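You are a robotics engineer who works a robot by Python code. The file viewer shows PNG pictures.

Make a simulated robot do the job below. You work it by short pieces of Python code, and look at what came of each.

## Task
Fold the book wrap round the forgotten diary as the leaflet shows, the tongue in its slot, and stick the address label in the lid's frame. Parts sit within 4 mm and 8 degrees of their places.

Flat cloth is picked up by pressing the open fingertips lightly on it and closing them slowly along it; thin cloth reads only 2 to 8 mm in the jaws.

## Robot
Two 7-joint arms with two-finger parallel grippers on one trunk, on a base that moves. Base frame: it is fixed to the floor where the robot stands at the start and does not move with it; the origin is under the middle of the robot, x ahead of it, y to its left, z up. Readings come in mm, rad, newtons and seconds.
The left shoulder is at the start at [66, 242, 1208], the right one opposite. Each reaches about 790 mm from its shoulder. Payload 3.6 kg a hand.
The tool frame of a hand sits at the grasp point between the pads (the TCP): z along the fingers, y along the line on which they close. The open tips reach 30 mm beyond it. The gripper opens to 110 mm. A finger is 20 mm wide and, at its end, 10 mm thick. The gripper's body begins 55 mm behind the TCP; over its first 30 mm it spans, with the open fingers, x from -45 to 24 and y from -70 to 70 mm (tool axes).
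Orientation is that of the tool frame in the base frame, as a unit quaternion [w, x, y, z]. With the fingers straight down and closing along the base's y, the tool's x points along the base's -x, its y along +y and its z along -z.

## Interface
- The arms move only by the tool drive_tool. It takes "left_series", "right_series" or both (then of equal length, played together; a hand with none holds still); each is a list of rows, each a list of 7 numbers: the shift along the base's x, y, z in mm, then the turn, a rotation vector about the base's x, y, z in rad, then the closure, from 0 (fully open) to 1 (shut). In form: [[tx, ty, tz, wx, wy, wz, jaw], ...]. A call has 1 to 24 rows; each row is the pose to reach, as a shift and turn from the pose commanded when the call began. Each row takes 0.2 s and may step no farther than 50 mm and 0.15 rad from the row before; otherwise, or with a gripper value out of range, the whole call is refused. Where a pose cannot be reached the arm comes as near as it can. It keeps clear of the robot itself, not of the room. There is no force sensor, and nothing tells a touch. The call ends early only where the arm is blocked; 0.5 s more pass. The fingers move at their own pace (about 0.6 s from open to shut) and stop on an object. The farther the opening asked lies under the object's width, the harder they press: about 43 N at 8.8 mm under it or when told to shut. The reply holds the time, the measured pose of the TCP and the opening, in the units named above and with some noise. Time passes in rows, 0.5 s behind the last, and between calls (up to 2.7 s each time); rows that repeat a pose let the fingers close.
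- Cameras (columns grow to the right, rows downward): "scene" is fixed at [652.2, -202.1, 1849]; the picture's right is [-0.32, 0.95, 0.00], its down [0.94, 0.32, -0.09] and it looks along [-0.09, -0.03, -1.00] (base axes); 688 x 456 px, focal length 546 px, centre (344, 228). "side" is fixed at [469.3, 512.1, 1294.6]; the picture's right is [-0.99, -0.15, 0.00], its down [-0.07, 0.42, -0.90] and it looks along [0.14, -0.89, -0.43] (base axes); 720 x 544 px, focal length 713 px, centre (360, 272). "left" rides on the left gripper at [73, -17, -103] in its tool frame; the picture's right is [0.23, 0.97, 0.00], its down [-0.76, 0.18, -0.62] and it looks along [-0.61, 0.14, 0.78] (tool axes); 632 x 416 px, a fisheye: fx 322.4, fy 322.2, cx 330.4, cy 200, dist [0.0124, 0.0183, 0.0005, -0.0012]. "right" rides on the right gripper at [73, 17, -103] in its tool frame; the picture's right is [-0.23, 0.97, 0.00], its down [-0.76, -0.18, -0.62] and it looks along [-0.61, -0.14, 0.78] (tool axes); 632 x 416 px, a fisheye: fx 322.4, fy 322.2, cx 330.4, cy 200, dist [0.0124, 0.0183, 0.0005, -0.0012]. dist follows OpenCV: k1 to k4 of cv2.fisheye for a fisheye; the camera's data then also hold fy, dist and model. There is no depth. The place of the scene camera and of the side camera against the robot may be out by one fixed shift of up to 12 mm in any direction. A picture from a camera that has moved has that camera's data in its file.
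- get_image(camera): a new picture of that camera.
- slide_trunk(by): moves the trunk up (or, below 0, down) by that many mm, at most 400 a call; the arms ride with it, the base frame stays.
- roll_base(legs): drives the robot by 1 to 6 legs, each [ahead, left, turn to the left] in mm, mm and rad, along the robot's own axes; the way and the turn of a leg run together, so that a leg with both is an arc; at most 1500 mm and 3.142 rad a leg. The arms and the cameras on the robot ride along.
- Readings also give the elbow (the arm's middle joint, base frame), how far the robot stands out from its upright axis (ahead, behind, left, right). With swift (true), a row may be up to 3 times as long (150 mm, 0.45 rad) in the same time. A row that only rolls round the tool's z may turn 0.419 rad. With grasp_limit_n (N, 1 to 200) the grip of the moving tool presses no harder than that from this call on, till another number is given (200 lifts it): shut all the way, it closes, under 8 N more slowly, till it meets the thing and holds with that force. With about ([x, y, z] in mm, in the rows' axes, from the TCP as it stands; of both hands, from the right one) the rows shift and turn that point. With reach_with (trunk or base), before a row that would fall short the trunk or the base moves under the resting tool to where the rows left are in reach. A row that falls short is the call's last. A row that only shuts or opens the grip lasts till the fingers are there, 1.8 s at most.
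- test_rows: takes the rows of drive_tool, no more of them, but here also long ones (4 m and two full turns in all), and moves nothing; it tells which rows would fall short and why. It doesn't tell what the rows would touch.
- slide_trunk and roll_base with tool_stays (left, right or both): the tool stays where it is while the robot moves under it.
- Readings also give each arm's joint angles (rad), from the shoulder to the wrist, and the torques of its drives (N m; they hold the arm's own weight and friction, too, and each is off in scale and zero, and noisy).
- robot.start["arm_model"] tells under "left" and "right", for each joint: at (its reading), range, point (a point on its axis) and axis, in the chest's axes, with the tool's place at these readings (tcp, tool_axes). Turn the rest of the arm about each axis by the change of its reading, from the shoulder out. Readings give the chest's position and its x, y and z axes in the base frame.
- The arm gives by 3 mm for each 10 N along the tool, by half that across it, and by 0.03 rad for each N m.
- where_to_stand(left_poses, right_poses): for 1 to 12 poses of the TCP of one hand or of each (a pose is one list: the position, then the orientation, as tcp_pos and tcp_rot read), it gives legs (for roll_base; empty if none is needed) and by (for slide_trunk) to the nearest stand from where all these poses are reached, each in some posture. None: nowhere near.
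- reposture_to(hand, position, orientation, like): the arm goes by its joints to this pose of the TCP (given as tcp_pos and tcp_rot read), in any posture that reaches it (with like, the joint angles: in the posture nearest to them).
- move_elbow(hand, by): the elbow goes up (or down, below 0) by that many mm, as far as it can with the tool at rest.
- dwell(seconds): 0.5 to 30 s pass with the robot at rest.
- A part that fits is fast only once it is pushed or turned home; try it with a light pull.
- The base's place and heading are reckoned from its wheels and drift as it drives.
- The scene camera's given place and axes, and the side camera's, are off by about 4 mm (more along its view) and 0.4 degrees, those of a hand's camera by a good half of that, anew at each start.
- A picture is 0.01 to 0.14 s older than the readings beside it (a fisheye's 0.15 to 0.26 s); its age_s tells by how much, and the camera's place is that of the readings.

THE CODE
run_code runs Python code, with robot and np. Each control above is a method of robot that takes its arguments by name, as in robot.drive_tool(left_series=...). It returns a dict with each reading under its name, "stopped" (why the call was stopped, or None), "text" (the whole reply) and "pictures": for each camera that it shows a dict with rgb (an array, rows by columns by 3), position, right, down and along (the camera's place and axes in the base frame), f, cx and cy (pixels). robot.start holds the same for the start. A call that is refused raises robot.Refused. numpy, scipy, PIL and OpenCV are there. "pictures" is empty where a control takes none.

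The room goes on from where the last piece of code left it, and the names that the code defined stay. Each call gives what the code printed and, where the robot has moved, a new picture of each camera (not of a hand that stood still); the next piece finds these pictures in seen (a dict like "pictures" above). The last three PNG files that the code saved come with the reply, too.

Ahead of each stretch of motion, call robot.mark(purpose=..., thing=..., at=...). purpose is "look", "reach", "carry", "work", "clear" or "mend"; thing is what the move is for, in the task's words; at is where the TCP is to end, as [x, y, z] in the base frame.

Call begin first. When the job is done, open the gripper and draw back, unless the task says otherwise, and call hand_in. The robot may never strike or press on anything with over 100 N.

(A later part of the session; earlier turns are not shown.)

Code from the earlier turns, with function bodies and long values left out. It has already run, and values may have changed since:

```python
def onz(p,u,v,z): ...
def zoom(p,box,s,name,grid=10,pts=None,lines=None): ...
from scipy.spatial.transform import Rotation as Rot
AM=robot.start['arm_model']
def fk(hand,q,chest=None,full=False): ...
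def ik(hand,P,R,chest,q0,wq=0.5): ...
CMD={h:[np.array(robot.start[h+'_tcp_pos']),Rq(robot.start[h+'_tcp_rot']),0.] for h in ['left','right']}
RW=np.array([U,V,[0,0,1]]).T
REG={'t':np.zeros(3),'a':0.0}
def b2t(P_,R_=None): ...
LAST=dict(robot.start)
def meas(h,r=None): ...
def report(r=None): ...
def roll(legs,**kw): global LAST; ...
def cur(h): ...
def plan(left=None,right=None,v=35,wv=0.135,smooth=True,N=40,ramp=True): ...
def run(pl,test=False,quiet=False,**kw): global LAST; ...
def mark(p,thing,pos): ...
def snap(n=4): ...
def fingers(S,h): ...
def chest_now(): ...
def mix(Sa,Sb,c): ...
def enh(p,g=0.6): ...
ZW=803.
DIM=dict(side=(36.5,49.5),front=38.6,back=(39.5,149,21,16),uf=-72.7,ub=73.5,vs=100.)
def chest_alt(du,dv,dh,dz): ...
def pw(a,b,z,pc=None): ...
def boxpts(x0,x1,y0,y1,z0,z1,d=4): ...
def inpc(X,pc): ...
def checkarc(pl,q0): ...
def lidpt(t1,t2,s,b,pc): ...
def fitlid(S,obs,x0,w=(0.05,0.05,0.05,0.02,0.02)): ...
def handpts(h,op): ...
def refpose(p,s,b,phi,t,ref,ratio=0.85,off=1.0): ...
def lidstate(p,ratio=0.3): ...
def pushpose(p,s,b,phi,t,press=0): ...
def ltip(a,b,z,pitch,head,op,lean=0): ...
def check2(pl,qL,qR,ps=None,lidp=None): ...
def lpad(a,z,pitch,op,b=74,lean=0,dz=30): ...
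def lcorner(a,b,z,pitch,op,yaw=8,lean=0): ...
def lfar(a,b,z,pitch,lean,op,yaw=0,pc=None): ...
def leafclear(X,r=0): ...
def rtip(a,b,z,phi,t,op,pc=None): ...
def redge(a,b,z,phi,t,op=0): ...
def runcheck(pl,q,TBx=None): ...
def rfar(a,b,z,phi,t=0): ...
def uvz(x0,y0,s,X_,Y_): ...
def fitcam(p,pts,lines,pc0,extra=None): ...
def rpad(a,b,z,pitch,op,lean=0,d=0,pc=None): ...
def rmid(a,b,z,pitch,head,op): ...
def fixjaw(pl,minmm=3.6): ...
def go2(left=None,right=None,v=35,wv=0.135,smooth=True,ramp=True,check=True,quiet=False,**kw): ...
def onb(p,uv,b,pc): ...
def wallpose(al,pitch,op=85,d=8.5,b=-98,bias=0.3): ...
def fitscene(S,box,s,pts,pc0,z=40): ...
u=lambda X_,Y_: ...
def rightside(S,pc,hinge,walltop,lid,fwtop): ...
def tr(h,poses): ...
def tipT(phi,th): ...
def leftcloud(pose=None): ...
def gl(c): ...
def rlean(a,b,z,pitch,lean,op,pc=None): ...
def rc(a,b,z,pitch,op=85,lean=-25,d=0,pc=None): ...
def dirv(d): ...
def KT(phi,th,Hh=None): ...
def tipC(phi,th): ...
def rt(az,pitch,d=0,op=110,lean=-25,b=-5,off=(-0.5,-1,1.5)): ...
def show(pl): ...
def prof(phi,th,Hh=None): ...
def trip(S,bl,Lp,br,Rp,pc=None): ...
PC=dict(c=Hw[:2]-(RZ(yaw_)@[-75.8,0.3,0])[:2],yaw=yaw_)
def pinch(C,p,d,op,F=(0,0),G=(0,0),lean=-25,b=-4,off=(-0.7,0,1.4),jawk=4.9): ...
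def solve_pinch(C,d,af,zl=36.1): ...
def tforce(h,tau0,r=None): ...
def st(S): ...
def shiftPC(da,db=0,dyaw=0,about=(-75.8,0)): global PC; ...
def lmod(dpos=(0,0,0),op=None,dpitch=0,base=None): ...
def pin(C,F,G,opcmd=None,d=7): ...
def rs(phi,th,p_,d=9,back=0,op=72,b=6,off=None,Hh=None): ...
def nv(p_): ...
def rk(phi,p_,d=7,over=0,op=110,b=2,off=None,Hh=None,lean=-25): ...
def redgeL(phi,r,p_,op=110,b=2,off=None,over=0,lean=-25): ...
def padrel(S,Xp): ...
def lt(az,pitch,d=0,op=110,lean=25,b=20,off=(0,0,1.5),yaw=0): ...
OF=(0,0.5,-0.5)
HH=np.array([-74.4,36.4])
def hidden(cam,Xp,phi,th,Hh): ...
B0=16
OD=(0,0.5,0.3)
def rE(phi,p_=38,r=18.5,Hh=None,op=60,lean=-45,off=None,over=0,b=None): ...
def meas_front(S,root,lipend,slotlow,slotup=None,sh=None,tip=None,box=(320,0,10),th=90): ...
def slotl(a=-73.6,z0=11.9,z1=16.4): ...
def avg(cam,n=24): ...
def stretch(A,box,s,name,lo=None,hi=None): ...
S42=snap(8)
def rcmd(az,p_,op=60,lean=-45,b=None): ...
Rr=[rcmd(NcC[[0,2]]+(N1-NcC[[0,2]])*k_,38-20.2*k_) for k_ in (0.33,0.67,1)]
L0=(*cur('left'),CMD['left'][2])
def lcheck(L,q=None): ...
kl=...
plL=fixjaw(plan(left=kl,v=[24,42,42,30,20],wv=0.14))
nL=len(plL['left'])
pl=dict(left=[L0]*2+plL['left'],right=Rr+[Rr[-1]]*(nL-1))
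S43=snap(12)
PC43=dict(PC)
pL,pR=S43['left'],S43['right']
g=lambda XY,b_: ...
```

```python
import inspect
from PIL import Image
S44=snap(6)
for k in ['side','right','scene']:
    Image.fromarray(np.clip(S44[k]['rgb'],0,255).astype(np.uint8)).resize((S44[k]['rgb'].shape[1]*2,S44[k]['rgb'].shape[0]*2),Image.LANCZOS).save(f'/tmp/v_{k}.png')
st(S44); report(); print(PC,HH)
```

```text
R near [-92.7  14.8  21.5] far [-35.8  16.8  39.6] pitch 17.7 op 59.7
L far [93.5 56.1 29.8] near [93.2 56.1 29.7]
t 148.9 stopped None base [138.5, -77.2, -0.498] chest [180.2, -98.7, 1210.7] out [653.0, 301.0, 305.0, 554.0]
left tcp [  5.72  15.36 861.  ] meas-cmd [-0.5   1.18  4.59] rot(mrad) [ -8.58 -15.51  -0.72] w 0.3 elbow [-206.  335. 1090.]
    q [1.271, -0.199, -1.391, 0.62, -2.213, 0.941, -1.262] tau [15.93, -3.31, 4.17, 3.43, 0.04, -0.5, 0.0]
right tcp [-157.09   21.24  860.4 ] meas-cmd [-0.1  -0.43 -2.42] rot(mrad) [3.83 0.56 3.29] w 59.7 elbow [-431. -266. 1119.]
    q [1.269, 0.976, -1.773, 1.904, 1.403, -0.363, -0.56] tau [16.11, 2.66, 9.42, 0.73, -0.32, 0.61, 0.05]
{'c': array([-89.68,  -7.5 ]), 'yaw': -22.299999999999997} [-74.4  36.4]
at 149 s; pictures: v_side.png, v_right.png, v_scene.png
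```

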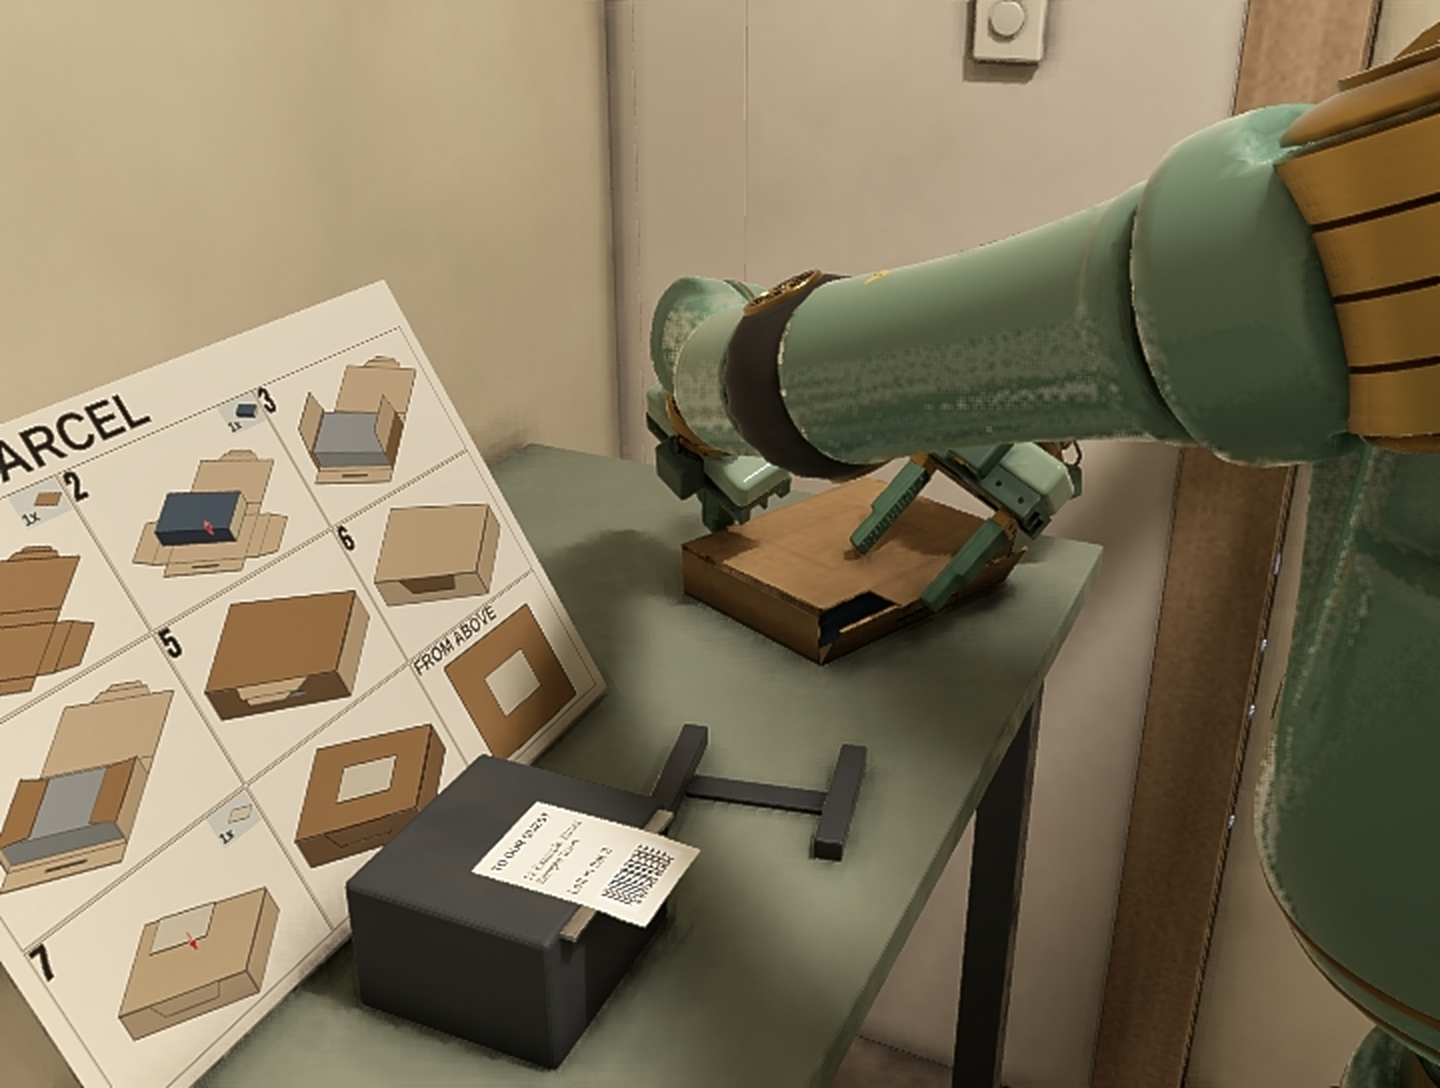

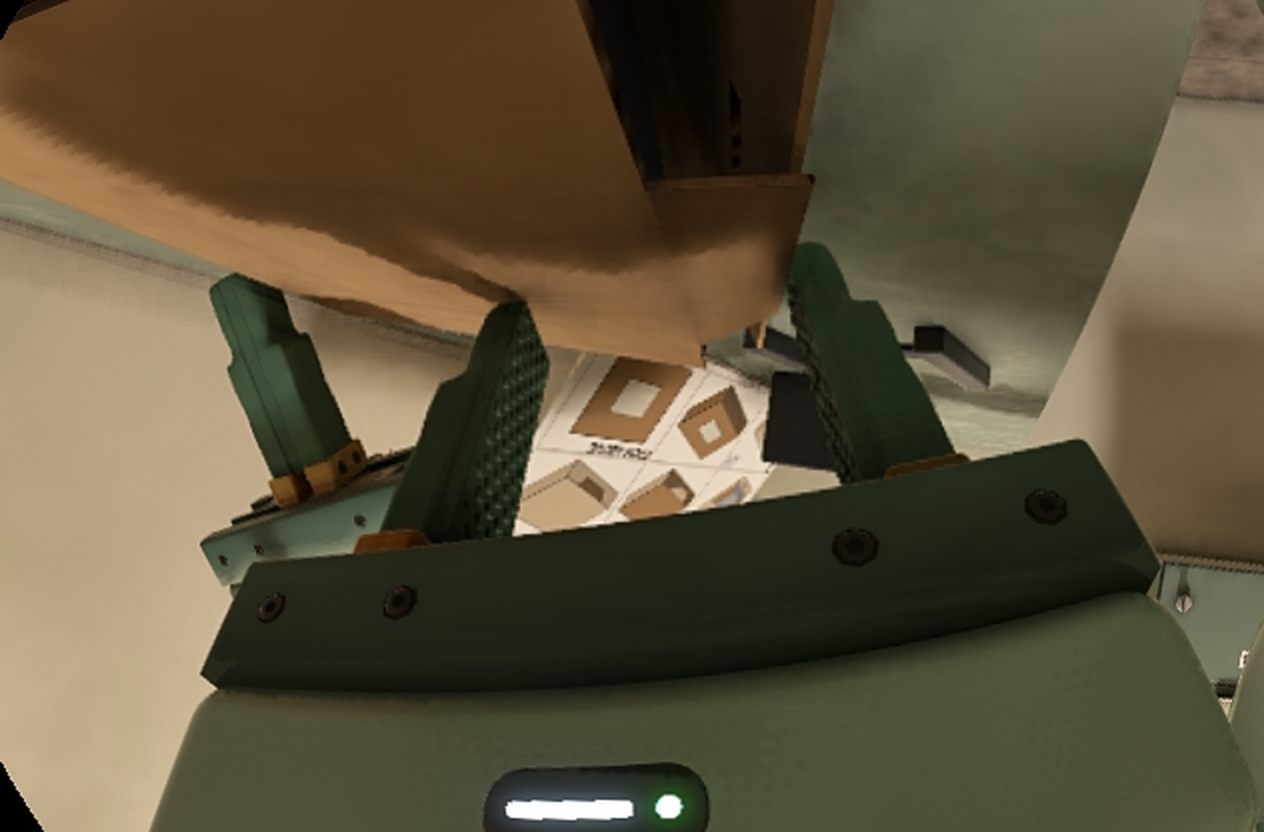

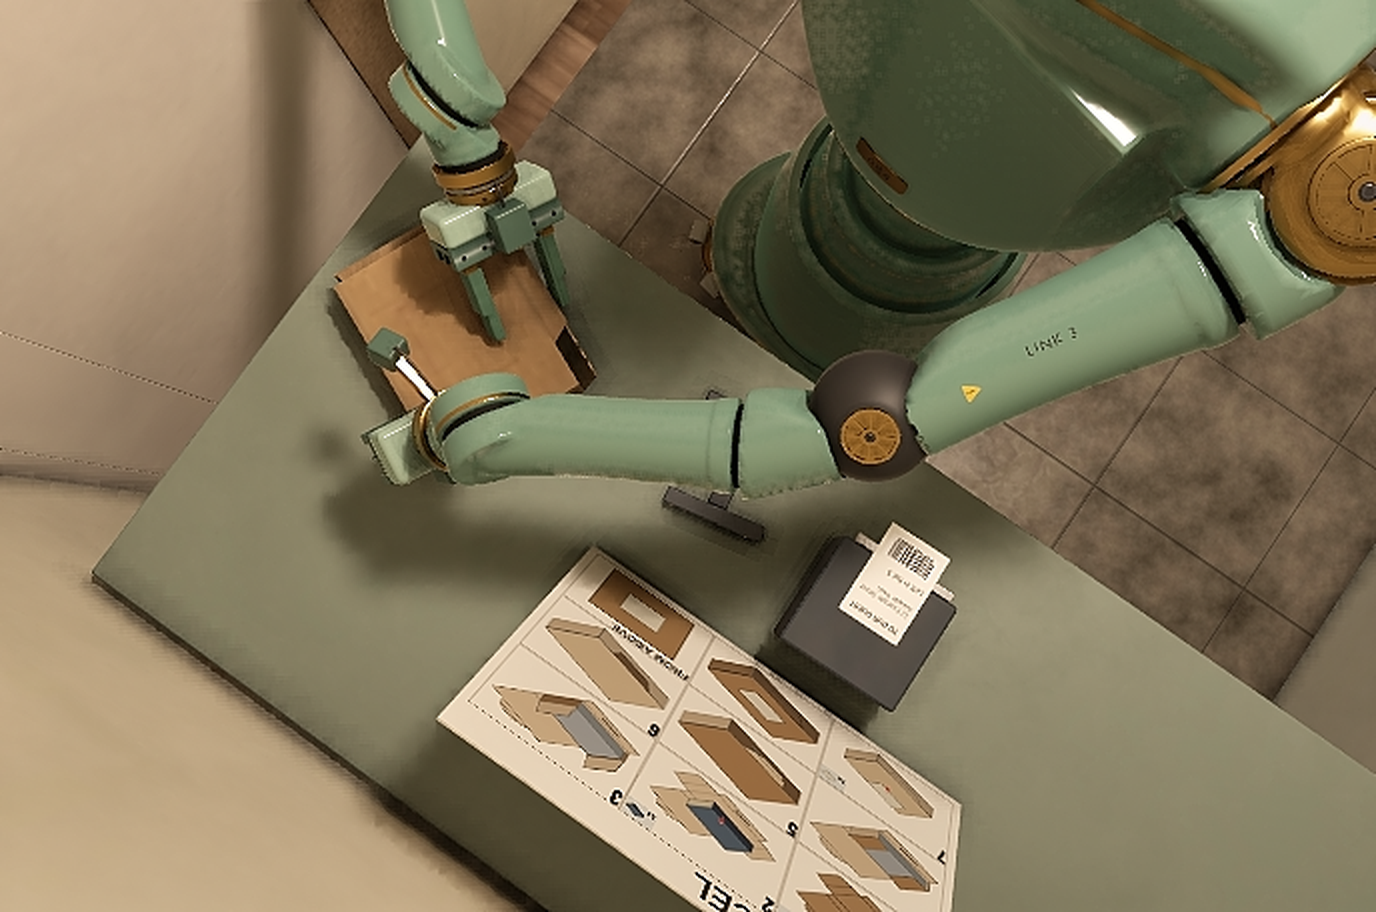

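```python
base_now=b2t([*LAST['robot x, y, heading'][:2],0]); print(base_now)
from scipy.spatial import cKDTree
def boxcloud(): return cKDTree(boxpts(-73.6,75.4,-101,101,0,38.5,1.5))
TB=boxcloud()
def rightcloud(pose=None):
    P_,R_,j=pose or (*cur('right'),CMD['right'][2]); F,B=handpts('right',110*(1-j)); return cKDTree(P_+np.vstack([F,B])@R_.T)
TR=rightcloud()
qL=np.array(LAST['left_joint angles']); qR=np.array(LAST['right_joint angles'])
print(np.array(AM['left']['range']).T, np.array(AM['right']['range']).T)
for dh in [0,-6,-9,-12]:
    ch=chest_alt(0,0,dh,0); print('dh',dh)
    for lean,b in [(30,57),(25,57),(35,57)]:
        lcheck([lfar(75.5,b,25.5,-7,lean,110)])
    q,e=ik('right',*cur('right'),ch,qR); print('  right',e.round(1),q.round(2),fk('right',q,ch,True)[2][3].round(0))
```

```text
[-570.55  256.95    0.  ]
[[-1.15 -0.4  -2.57  0.03 -2.86 -2.86 -3.  ]
 [ 2.97  2.57  2.57  2.51  2.86  2.86  3.  ]] [[-1.15 -0.4  -2.57  0.03 -2.86 -2.86 -3.  ]
 [ 2.97  2.57  2.57  2.51  2.86  2.86  3.  ]]
dh 0
op 110 [22. 48. 37.] f-box 0.6 b-box 52 tab 25 80 R 10 leaf 79 79 9.9 [ 1.35 -0.34 -1.37  0.19 -1.81  1.46 -1.75] [-219.  298. 1117.]
op 110 [21. 48. 36.] f-box 0.6 b-box 55 tab 25 86 R 10 leaf 99 96 12.3 [ 1.36 -0.37 -1.39  0.19 -1.9   1.48 -1.7 ] [-223.  291. 1121.]
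op 110 [22. 49. 38.] f-box 0.7 b-box 49 tab 25 74 R 11 leaf 60 62 8.3 [ 1.33 -0.31 -1.27  0.19 -1.82  1.46 -1.81] [-215.  306. 1111.]
  right 0.0 [ 1.26  0.98 -1.77  1.92  1.37 -0.37 -0.53] [-432. -266. 1120.]
dh -6
op 110 [22. 48. 37.] f-box 0.6 b-box 52 tab 25 80 R 10 leaf 79 74 0.0 [ 1.29 -0.06 -1.3   0.59 -1.93  1.47 -1.54] [-174.  335. 1093.]
op 110 [21. 48. 36.] f-box 0.6 b-box 55 tab 25 86 R 10 leaf 99 92 0.0 [ 1.32 -0.12 -1.34  0.53 -1.98  1.51 -1.53] [-179.  319. 1103.]
op 110 [22. 49. 38.] f-box 0.7 b-box 49 tab 25 74 R 11 leaf 60 57 0.0 [ 1.26 -0.02 -1.25  0.62 -1.89  1.44 -1.57] [-172.  348. 1084.]
  right 0.0 [ 1.3   0.83 -1.77  1.82  1.53 -0.41 -0.65] [-444. -257. 1113.]
dh -9
op 110 [22. 48. 37.] f-box 0.6 b-box 52 tab 25 80 R 10 leaf 79 74 0.0 [ 1.27  0.07 -1.31  0.76 -1.92  1.44 -1.44] [-155.  352. 1086.]
op 110 [21. 48. 36.] f-box 0.6 b-box 55 tab 25 86 R 10 leaf 99 91 0.0 [ 1.31  0.03 -1.36  0.72 -1.97  1.48 -1.42] [-157.  337. 1096.]
op 110 [22. 49. 38.] f-box 0.7 b-box 49 tab 25 74 R 11 leaf 60 57 0.0 [ 1.23  0.1  -1.26  0.79 -1.88  1.41 -1.48] [-155.  364. 1077.]
  right 0.0 [ 1.3   0.75 -1.75  1.77  1.6  -0.45 -0.72] [-452. -252. 1107.]
dh -12
op 110 [22. 48. 37.] f-box 0.6 b-box 52 tab 25 80 R 10 leaf 79 73 0.0 [ 1.26  0.18 -1.31  0.89 -1.92  1.42 -1.36] [-139.  363. 1082.]
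op 110 [21. 48. 36.] f-box 0.6 b-box 55 tab 25 86 R 10 leaf 99 90 0.0 [ 1.3   0.14 -1.37  0.86 -1.96  1.46 -1.33] [-140.  350. 1092.]
op 110 [22. 49. 38.] f-box 0.7 b-box 49 tab 25 74 R 11 leaf 60 57 0.0 [ 1.21  0.21 -1.25  0.91 -1.87  1.38 -1.4 ] [-141.  375. 1072.]
  right 0.0 [ 1.29  0.68 -1.73  1.72  1.66 -0.49 -0.77] [-461. -245. 1100.]
at 149 s; pictures: none, as the robot has not moved
```

```python
ch=chest_alt(0,0,-9,0)
LS=lfar(75.5,57,25.5,-7,30,110); TL=leftcloud(LS)
K0=KT(24,0)[0]; print('K',K0,'OF',OF,'OD',OD,'B0',B0)
keys=[rt(K0-0.95*nv(p_),p_,d_,op=op_,lean=ln,b=b_,off=OD) for p_,d_,op_,ln,b_ in [(18,9,60,-45,15),(35,13,70,-38,18),(48,19,80,-32,25),(61,26.5,80,-30,30)]]
q=runcheck(dict(right=keys),np.array([1.3,0.75,-1.75,1.77,1.6,-0.45,-0.72]))
show(dict(right=keys))
keys=[rk(50,20,4.5,op=60,b=15,lean=-45,off=OD),rk(60,20,4.5,op=60,b=15,lean=-45,off=OD),rk(90,10,4.5,op=60,b=15,lean=-45,off=OD)]
q=runcheck(dict(right=keys),q); show(dict(right=keys))
```

```text
K [-94.77  27.33] OF (0, 0.5, -0.5) OD (0, 0.5, 0.3) B0 16
op 60 [-66.  22.  34.] f-box 0.6 b-box 31 table 16 44 L 11 0.0 [ 1.27  0.75 -1.75  1.77  1.5  -0.43 -0.63] [-455. -251. 1102.] [-246.  -88.  984.]
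op 70 [-63.  25.  40.] f-box 14.1 b-box 42 table 11 44 L 14 0.0 [ 0.95  0.76 -1.41  1.94  0.76 -0.71 -0.19] [-492. -237. 1044.] [-281.  -48.  985.]
op 80 [-58.  33.  46.] f-box 7.2 b-box 50 table 7 35 L 14 0.0 [ 0.76  0.69 -1.29  2.    0.36 -0.89 -0.04] [-507. -213. 1005.] [-303.  -10.  974.]
op 80 [-56.  38.  50.] f-box 0.5 b-box 51 table 6 20 L 13 0.0 [ 0.62  0.64 -1.24  1.99 -0.05 -0.87  0.03] [-528. -192.  977.] [-323.   11.  946.]
op 60 corner [-92.7  14.5  17.5] pitch 18.0 D 23.2 far [-35.6  14.5  36.1] low 14.6 body 44 L 11
op 70 corner [-87.7  17.5  15.3] pitch 35.0 D 23.0 far [-30.4  17.5  55.4] low 9.8 body 44 L 14
op 80 corner [-80.8  24.5  13.1] pitch 48.0 D 21.5 far [-27.2  24.5  72.6] low 6.1 body 35 L 14
op 80 corner [-71.4  29.5  13. ] pitch 61.0 D 19.0 far [-32.7  29.5  83. ] low 4.7 body 20 L 13
op 60 [-62.  22.  31.] f-box 0.4 b-box 29 table 12 40 L 11 0.0 [ 0.82  0.71 -1.14  1.77  1.45 -0.81 -0.71] [-500. -223. 1020.] [-247.  -88.  980.]
op 60 [-59.  22.  28.] f-box 0.6 b-box 26 table 9 37 L 11 0.0 [ 0.82  0.7  -1.14  1.75  1.46 -0.81 -0.72] [-498. -222. 1020.] [-244.  -89.  978.]
op 60 [-46.  22.  21.] f-box 0.4 b-box 21 table 8 37 L 24 0.0 [ 0.89  0.63 -1.14  1.58  1.72 -0.95 -0.76] [-472. -213. 1023.] [-208. -104.  977.]
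op 60 corner [-87.8  14.5  13.8] pitch 20.0 D 20.4 far [-31.5  14.5  34.3] low 10.6 body 40 L 11
op 60 corner [-84.7  14.5  11.6] pitch 20.0 D 18.1 far [-28.3  14.5  32.1] low 8.3 body 37 L 11
op 60 corner [-74.4  14.5   8.5] pitch 10.0 D 4.9 far [-15.3  14.5  18.9] low 6.9 body 37 L 24
at 149 s; pictures: none, as the robot has not moved
```

```python
off_before={h:(meas(h)[0]-CMD[h][0], meas(h)[1]@CMD[h][1].T) for h in CMD}
m_before={h:meas(h) for h in CMD}
mark('mend','book wrap: lid and front wall',LS[0])
roll([[0,0,-0.157]],tool_stays='both')
for h in CMD: print(h,'moved',RW.T@(meas(h)[0]-m_before[h][0]),1000*Rot.from_matrix(meas(h)[1]@m_before[h][1].T).as_rotvec())
print(LAST['text'])
```

```text
time: 151.0
left_tcp_pos: [623.8, -471.9, 860.6]
left_tcp_rot: [-0.068, -0.389, 0.876, -0.276]
left_grip_width: 0.3
left_joint angles: [1.26, 0.129, -1.436, 1.021, -2.353, 0.979, -0.969]
left_joint to
t 151.0 stopped None base [139.0, -78.0, -0.65] chest [176.1, -104.5, 1209.9] out [657.0, 305.0, 324.0, 503.0]
left tcp [  7.07  16.8  860.6 ] meas-cmd [0.84 2.62 4.19] rot(mrad) [ -5.22 -26.42  -1.27] w 0.3 elbow [-153.  373. 1078.]
    q [1.26, 0.129, -1.436, 1.021, -2.353, 0.979, -0.969] tau [17.19, -2.95, 6.34, 2.34, 0.01, -0.5, -0.04]
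right tcp [-155.53   22.64  860.9 ] meas-cmd [ 1.47  0.97 -1.92] rot(mrad) [4.27 1.62 0.79] w 59.7 elbow [-448. -250. 1113.]
    q [1.328, 0.745, -1.798, 1.761, 1.623, -0.417, -0.733] tau [18.04, 0.95, 9.14, 1.65, -0.01, 0.56, 0.1]
left moved [ 1.34  1.44 -0.4 ] [  0.11 -11.42  -0.47]
right moved [1.57 1.4  0.5 ] [ 0.72  0.89 -2.5 ]
time: 151.0
left_tcp_pos: [623.8, -471.9, 860.6]
left_tcp_rot: [-0.068, -0.389, 0.876, -0.276]
left_grip_width: 0.3
left_joint angles: [1.26, 0.129, -1.436, 1.021, -2.353, 0.979, -0.969]
left_joint torques: [17.19, -2.95, 6.34, 2.34, 0.01, -0.5, -0.04]
left_elbow: [571.6, -84.5, 1078.2]
right_tcp_pos: [469.6, -420.0, 860.9]
right_tcp_rot: [0.403, -0.46, 0.79, 0.043]
right_grip_width: 59.7
right_joint angles: [1.328, 0.745, -1.798, 1.761, 1.623, -0.417, -0.733]
right_joint torques: [18.04, 0.95, 9.14, 1.65, -0.01, 0.56, 0.1]
right_elbow: [111.6, -597.9, 1113.4]
trunk travel left (down, up): [-324.0, 439.0]
robot x, y, heading: [139.0, -78.0, -0.65]
stands out: [657.0, 305.0, 324.0, 503.0]
chest position: [176.1, -104.5, 1209.9]
chest axes: [[0.7889, -0.6012, -0.1275], [0.6062, 0.7953, 0.0002], [0.1013, -0.0774, 0.9918]]
at 151 s; pictures: scene, side
```

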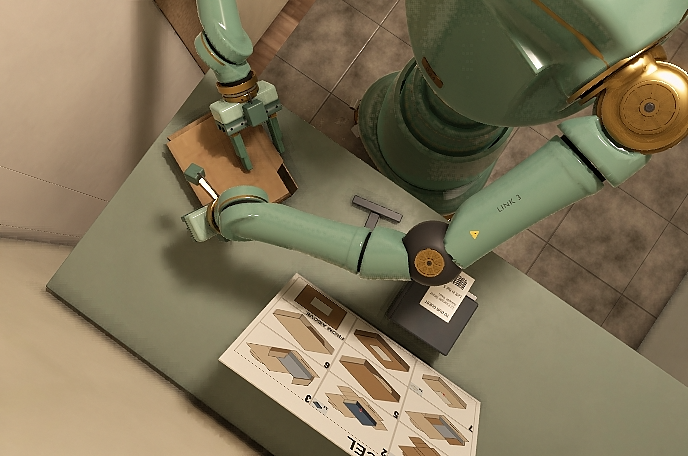

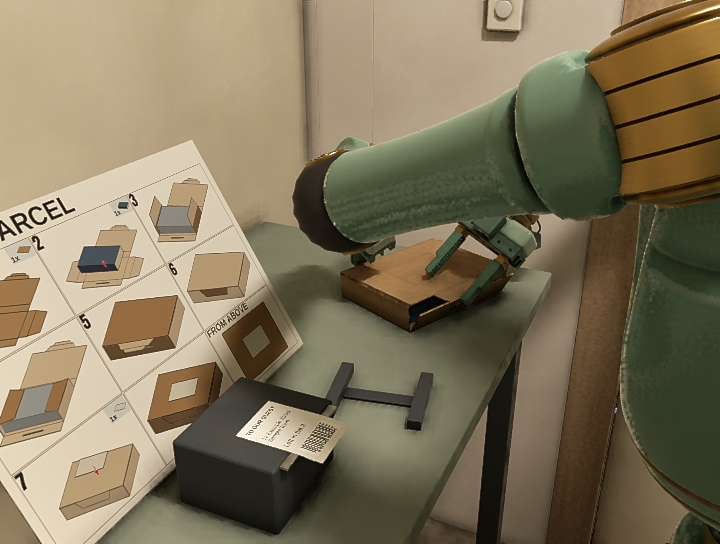

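```python
S45=snap(6); st(S45)
zoom(mix(S44,S45,'scene'),(150,60,330,250),5,'/tmp/a.png')
zoom(mix(S44,S45,'right'),(0,0,632,416),2,'/tmp/b.png')
zoom(mix(S44,S45,'left'),(0,0,632,416),2,'/tmp/c.png')
print(REG)
```

```text
R near [-92.3  15.8  21.8] far [-35.4  17.7  39.9] pitch 17.7 op 59.7
L far [94.1 58.1 29. ] near [93.8 58.1 28.9]
{'t': array([-1.7, -1.7,  0. ]), 'a': 0.0}
at 151 s; pictures: a.png, b.png, c.png
```

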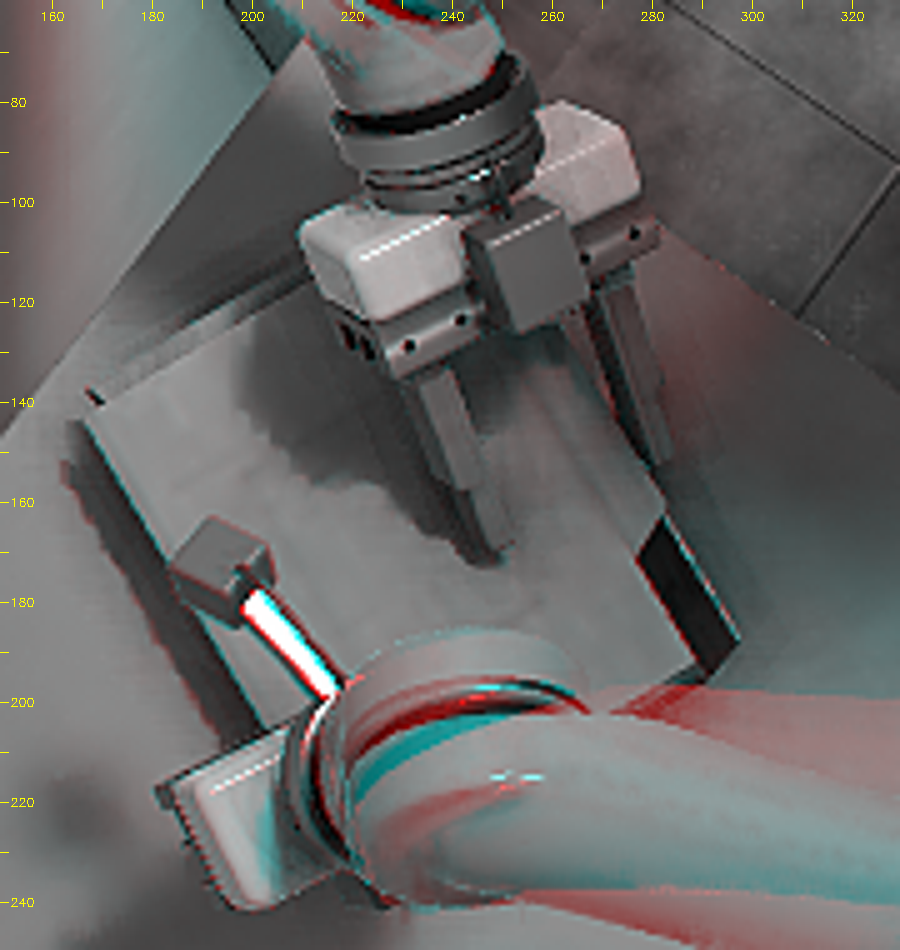

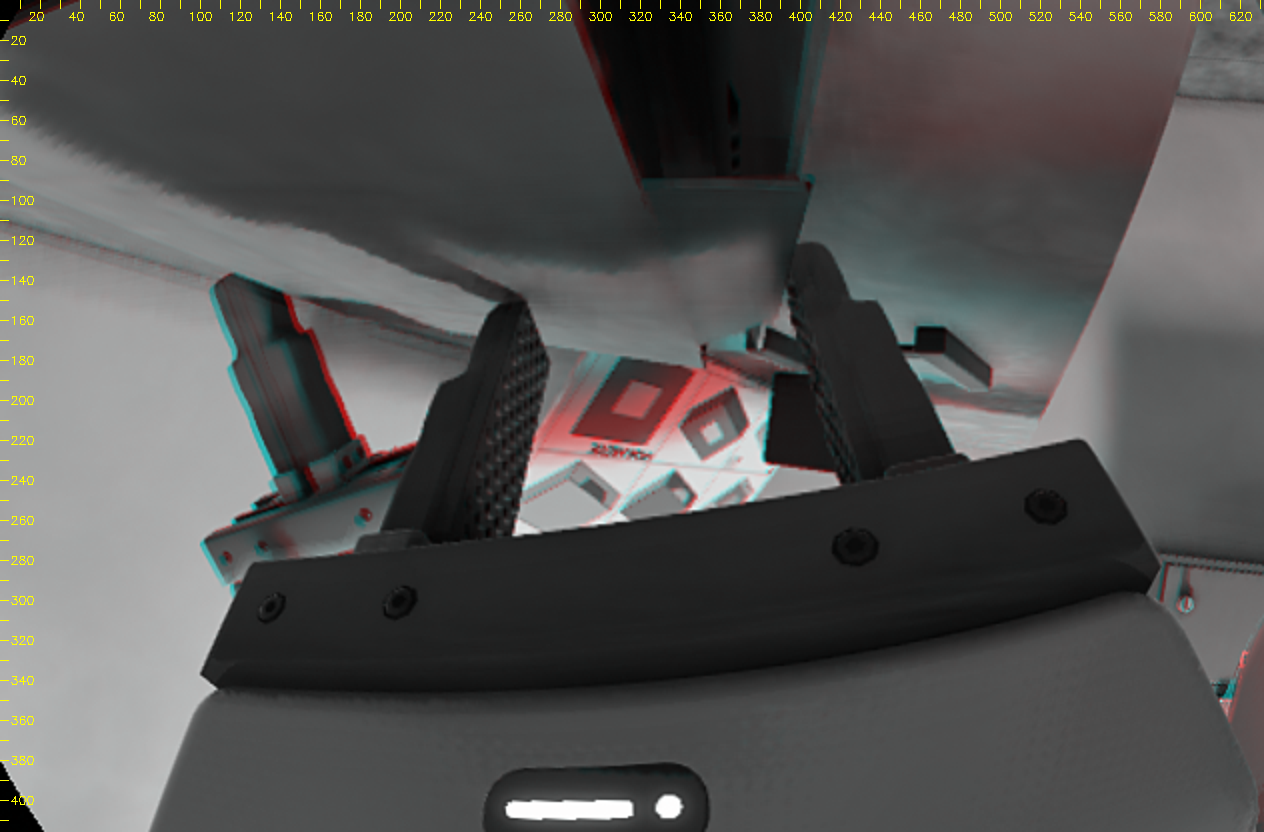

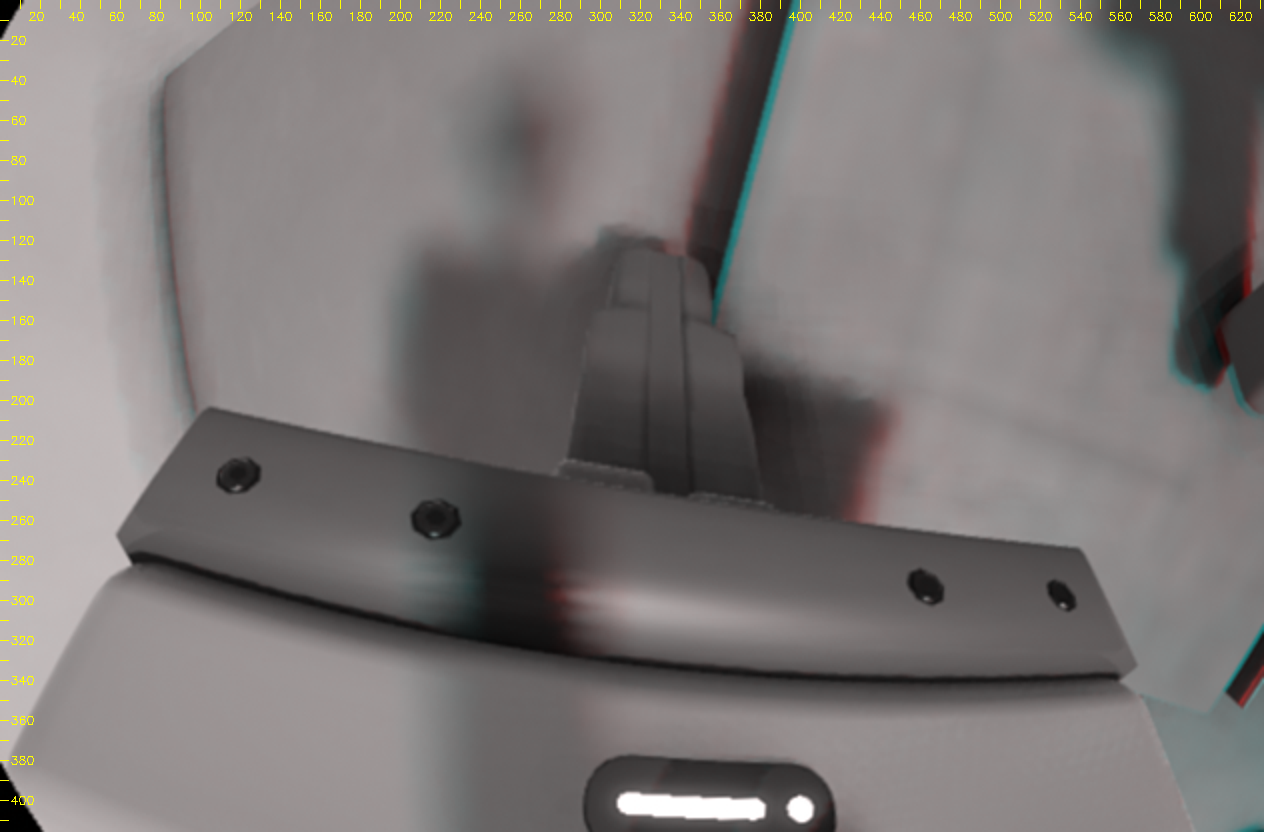

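```python
dsh=np.array([1.45,1.4,0.])
REG['t']=REG['t']-dsh
for h in CMD: CMD[h][0]=CMD[h][0]+RW@dsh
base_now=b2t([*LAST['robot x, y, heading'][:2],0]); ch=chest_now(); TR=rightcloud((*b2t(*meas('right')),CMD['right'][2]))
report()
dz=-4.5
keys=[lfar(92,58,47+dz,15,24,8),lfar(87,58,47+dz,-5,29,85),lfar(82,58,37+dz,-7,30,110),lfar(78.5,58,28+dz,-7,30,110)]
pl=fixjaw(plan(left=keys,v=25,wv=0.12))
lcheck([(P_+[0,0,4.5],R_,j) for P_,R_,j in pl['left']]); run(pl,test=True)
```

```text
t 151.0 stopped None base [139.0, -78.0, -0.65] chest [176.1, -104.5, 1209.9] out [657.0, 305.0, 324.0, 503.0]
left tcp [  5.62  15.4  860.6 ] meas-cmd [-0.61  1.22  4.19] rot(mrad) [ -5.22 -26.42  -1.27] w 0.3 elbow [-155.  372. 1078.]
    q [1.26, 0.129, -1.436, 1.021, -2.353, 0.979, -0.969] tau [17.19, -2.95, 6.34, 2.34, 0.01, -0.5, -0.04]
right tcp [-156.98   21.24  860.9 ] meas-cmd [ 0.02 -0.43 -1.92] rot(mrad) [4.27 1.62 0.79] w 59.7 elbow [-449. -251. 1113.]
    q [1.328, 0.745, -1.798, 1.761, 1.623, -0.417, -0.733] tau [18.04, 0.95, 9.14, 1.65, -0.01, 0.56, 0.1]
op 0 [91. 46. 40.] f-box 5.6 b-box 37 tab 34 73 R 53 leaf 116 109 0.0 [ 1.28  0.1  -1.41  0.94 -2.24  1.04 -1.1 ] [-153.  360. 1086.]
op 8 [87. 49. 50.] f-box 4.0 b-box 56 tab 43 90 R 71 leaf 109 101 0.0 [ 1.31  0.08 -1.37  0.85 -2.11  1.15 -1.27] [-153.  351. 1095.]
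op 32 [78. 50. 52.] f-box 5.4 b-box 65 tab 45 99 R 75 leaf 103 93 0.0 [ 1.33  0.05 -1.34  0.76 -2.03  1.25 -1.37] [-154.  342. 1100.]
op 55 [62. 50. 54.] f-box 9.2 b-box 73 tab 49 107 R 58 leaf 96 87 0.0 [ 1.33  0.04 -1.33  0.71 -1.97  1.34 -1.43] [-155.  339. 1102.]
op 79 [48. 49. 55.] f-box 14.5 b-box 74 tab 49 105 R 33 leaf 86 81 0.0 [ 1.34  0.01 -1.32  0.64 -1.92  1.44 -1.5 ] [-157.  333. 1105.]
op 110 [29. 49. 50.] f-box 7.5 b-box 64 tab 38 93 R 11 leaf 81 76 0.0 [ 1.31  0.06 -1.32  0.72 -1.9   1.46 -1.47] [-155.  346. 1096.]
op 110 [25. 49. 40.] f-box 3.1 b-box 55 tab 28 83 R 10 leaf 78 73 0.0 [ 1.29  0.06 -1.32  0.73 -1.9   1.45 -1.46] [-156.  348. 1090.]
test 7 rows: every row is in reach
at 151 s; pictures: scene, side
```

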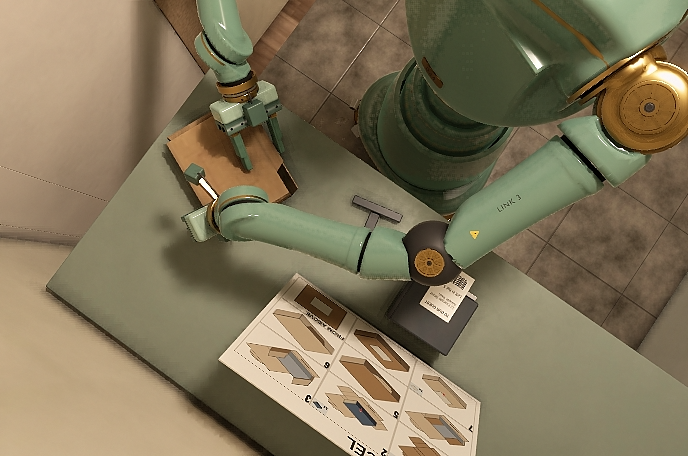

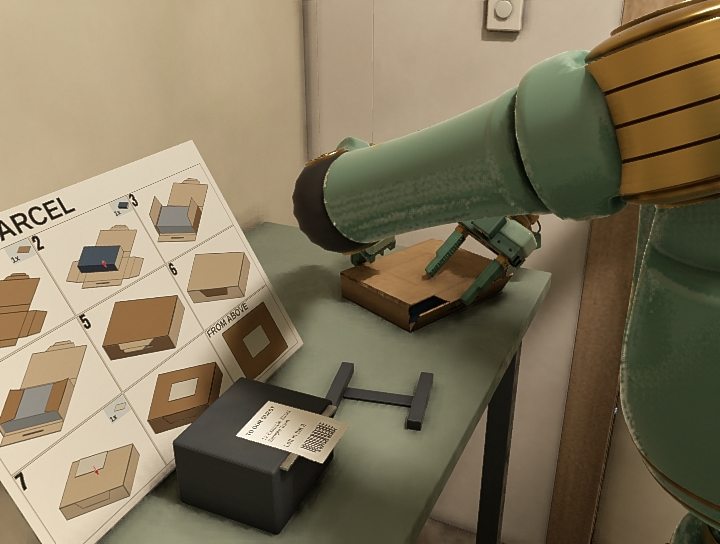

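```python
keys=[lfar(92,58,50+dz,15,24,0),lfar(88,58,50+dz,-5,29,80),lfar(83,58,39+dz,-7.5,30,110),lfar(79.5,58,29+dz,-7.5,30,110)]
mark('reach','book wrap: lid and back wall',keys[-1][0])
go2(left=keys,v=25,wv=0.12)
S46=snap(6); st(S46)
zoom(enh(S46['left']),(0,0,632,416),2,'/tmp/a.png',lines=[[pw(75.4,100,38.5),pw(75.4,-100,38.5),pw(-74.5,-100,38.5),pw(-74.5,100,38.5),pw(75.4,100,38.5)]])
zoom(enh(S46['right']),(0,0,632,416),2,'/tmp/b.png')
zoom(S46['side'],(300,180,560,350),5,'/tmp/c.png')
```

```text
test 7 rows: every row is in reach
NOTE ["left joints allow a turn about the tool's z of: [1.571, -4.538]"]
t 153.3 stopped None base [139.0, -77.9, -0.65] chest [176.2, -104.4, 1209.9] out [650.0, 305.0, 315.0, 503.0]
left tcp [-40.18  43.84 870.8 ] meas-cmd [-1.76  2.82  5.41] rot(mrad) [ -6.71 -23.83   2.11] w 110.2 elbow [-154.  357. 1091.]
    q [1.299, 0.093, -1.358, 0.789, -1.873, 1.412, -1.421] tau [17.15, -2.1, 5.86, 3.0, 0.51, -0.02, -0.05]
right tcp [-157.09   21.62  860.8 ] meas-cmd [-0.1  -0.04 -2.02] rot(mrad) [4.27 1.62 0.79] w 59.7 elbow [-449. -251. 1113.]
    q [1.328, 0.744, -1.798, 1.761, 1.623, -0.417, -0.733] tau [18.23, 1.7, 9.32, 1.29, 0.1, 0.55, 0.04]
R near [-93.3  14.3  21.6] far [-36.5  16.2  39.7] pitch 17.7 op 59.7
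L far [78.5 60.1 30.9] near [-31.1  59.7  42.5]
at 153 s; pictures: scene, left, side, a.png, b.png, c.png
```

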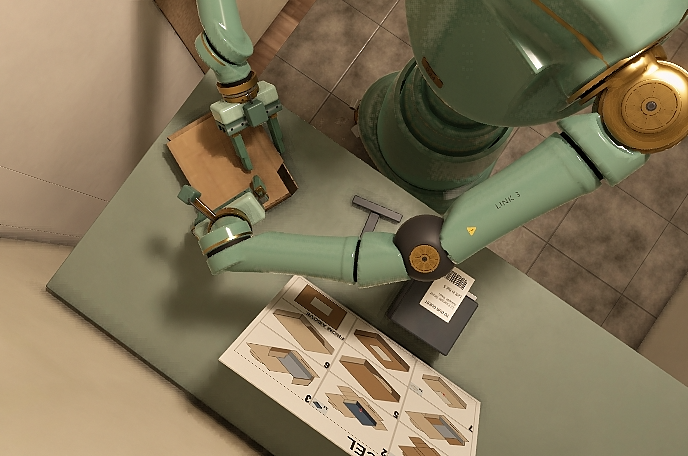

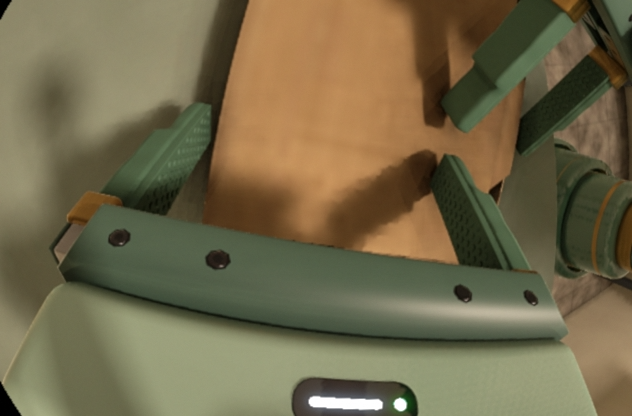

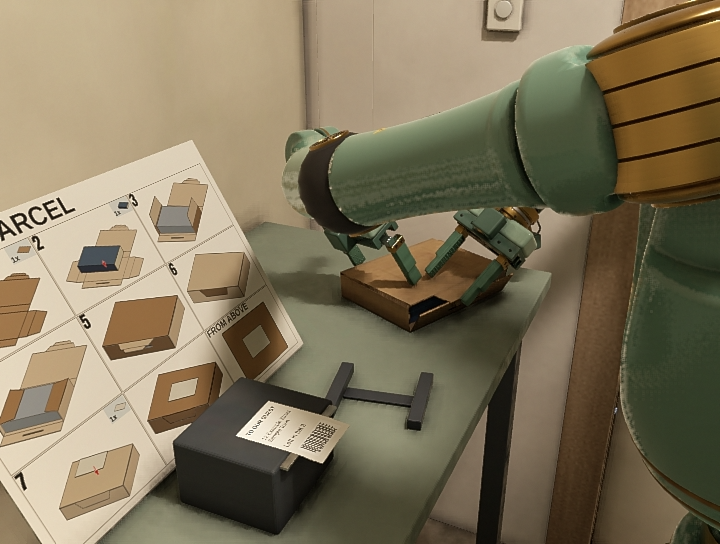

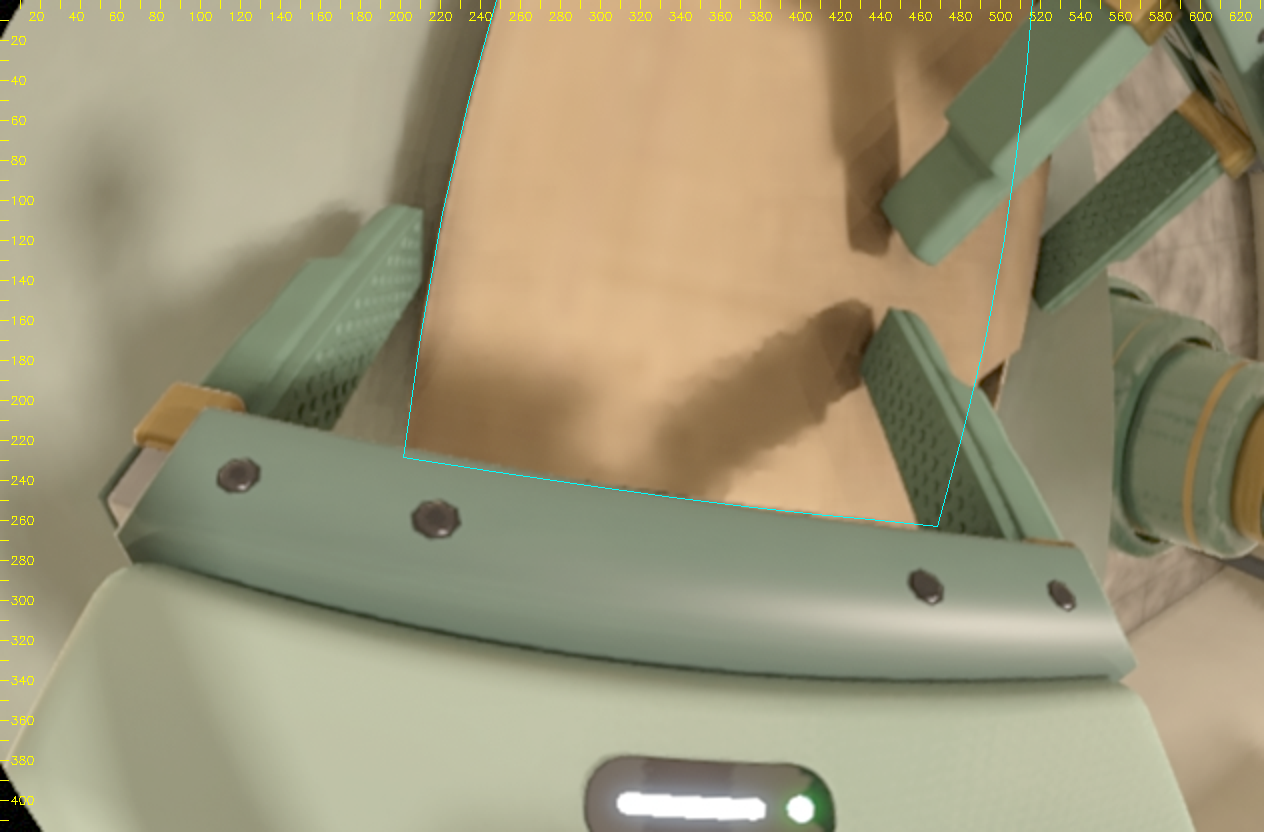

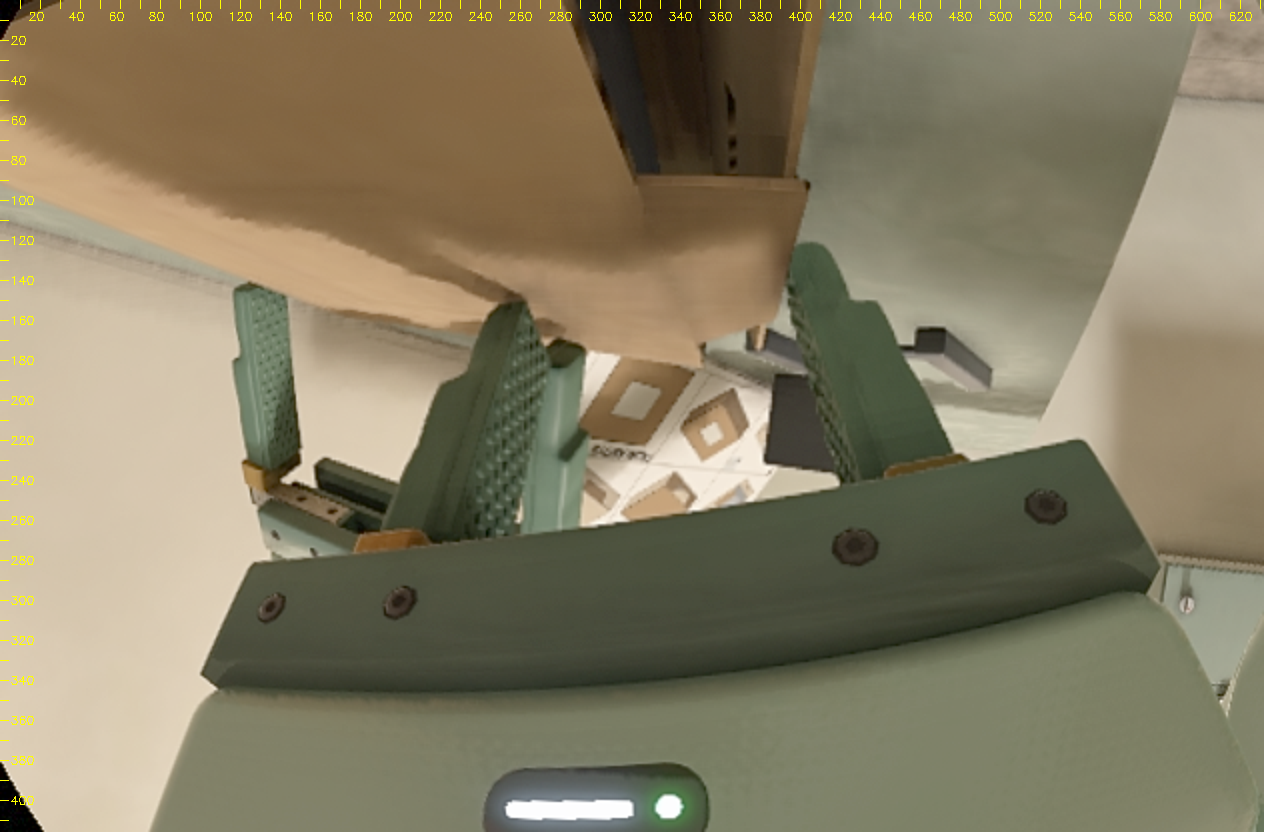

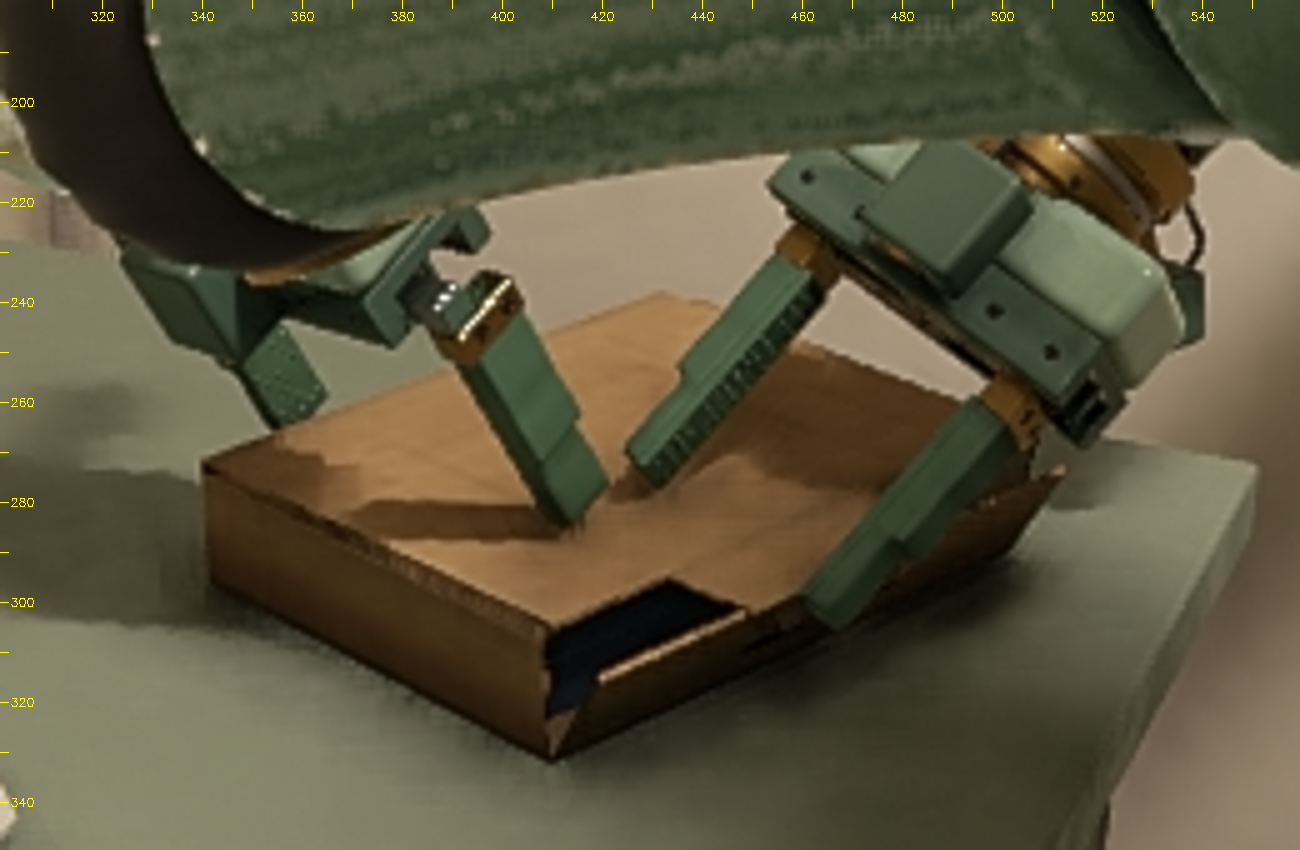

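```python
print(DIM); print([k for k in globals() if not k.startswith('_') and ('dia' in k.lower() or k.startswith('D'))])
A=avg('right',12); stretch(A,(270,0,450,200),6,'/tmp/a.png',lo=0,hi=110)
A=avg('side',12); stretch(A,(395,275,520,340),11,'/tmp/b.png',lo=0,hi=130)
```

```text
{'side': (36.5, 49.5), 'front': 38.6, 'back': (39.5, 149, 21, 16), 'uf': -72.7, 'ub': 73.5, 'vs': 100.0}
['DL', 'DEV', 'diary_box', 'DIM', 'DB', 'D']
at 153 s; pictures: a.png, b.png
```

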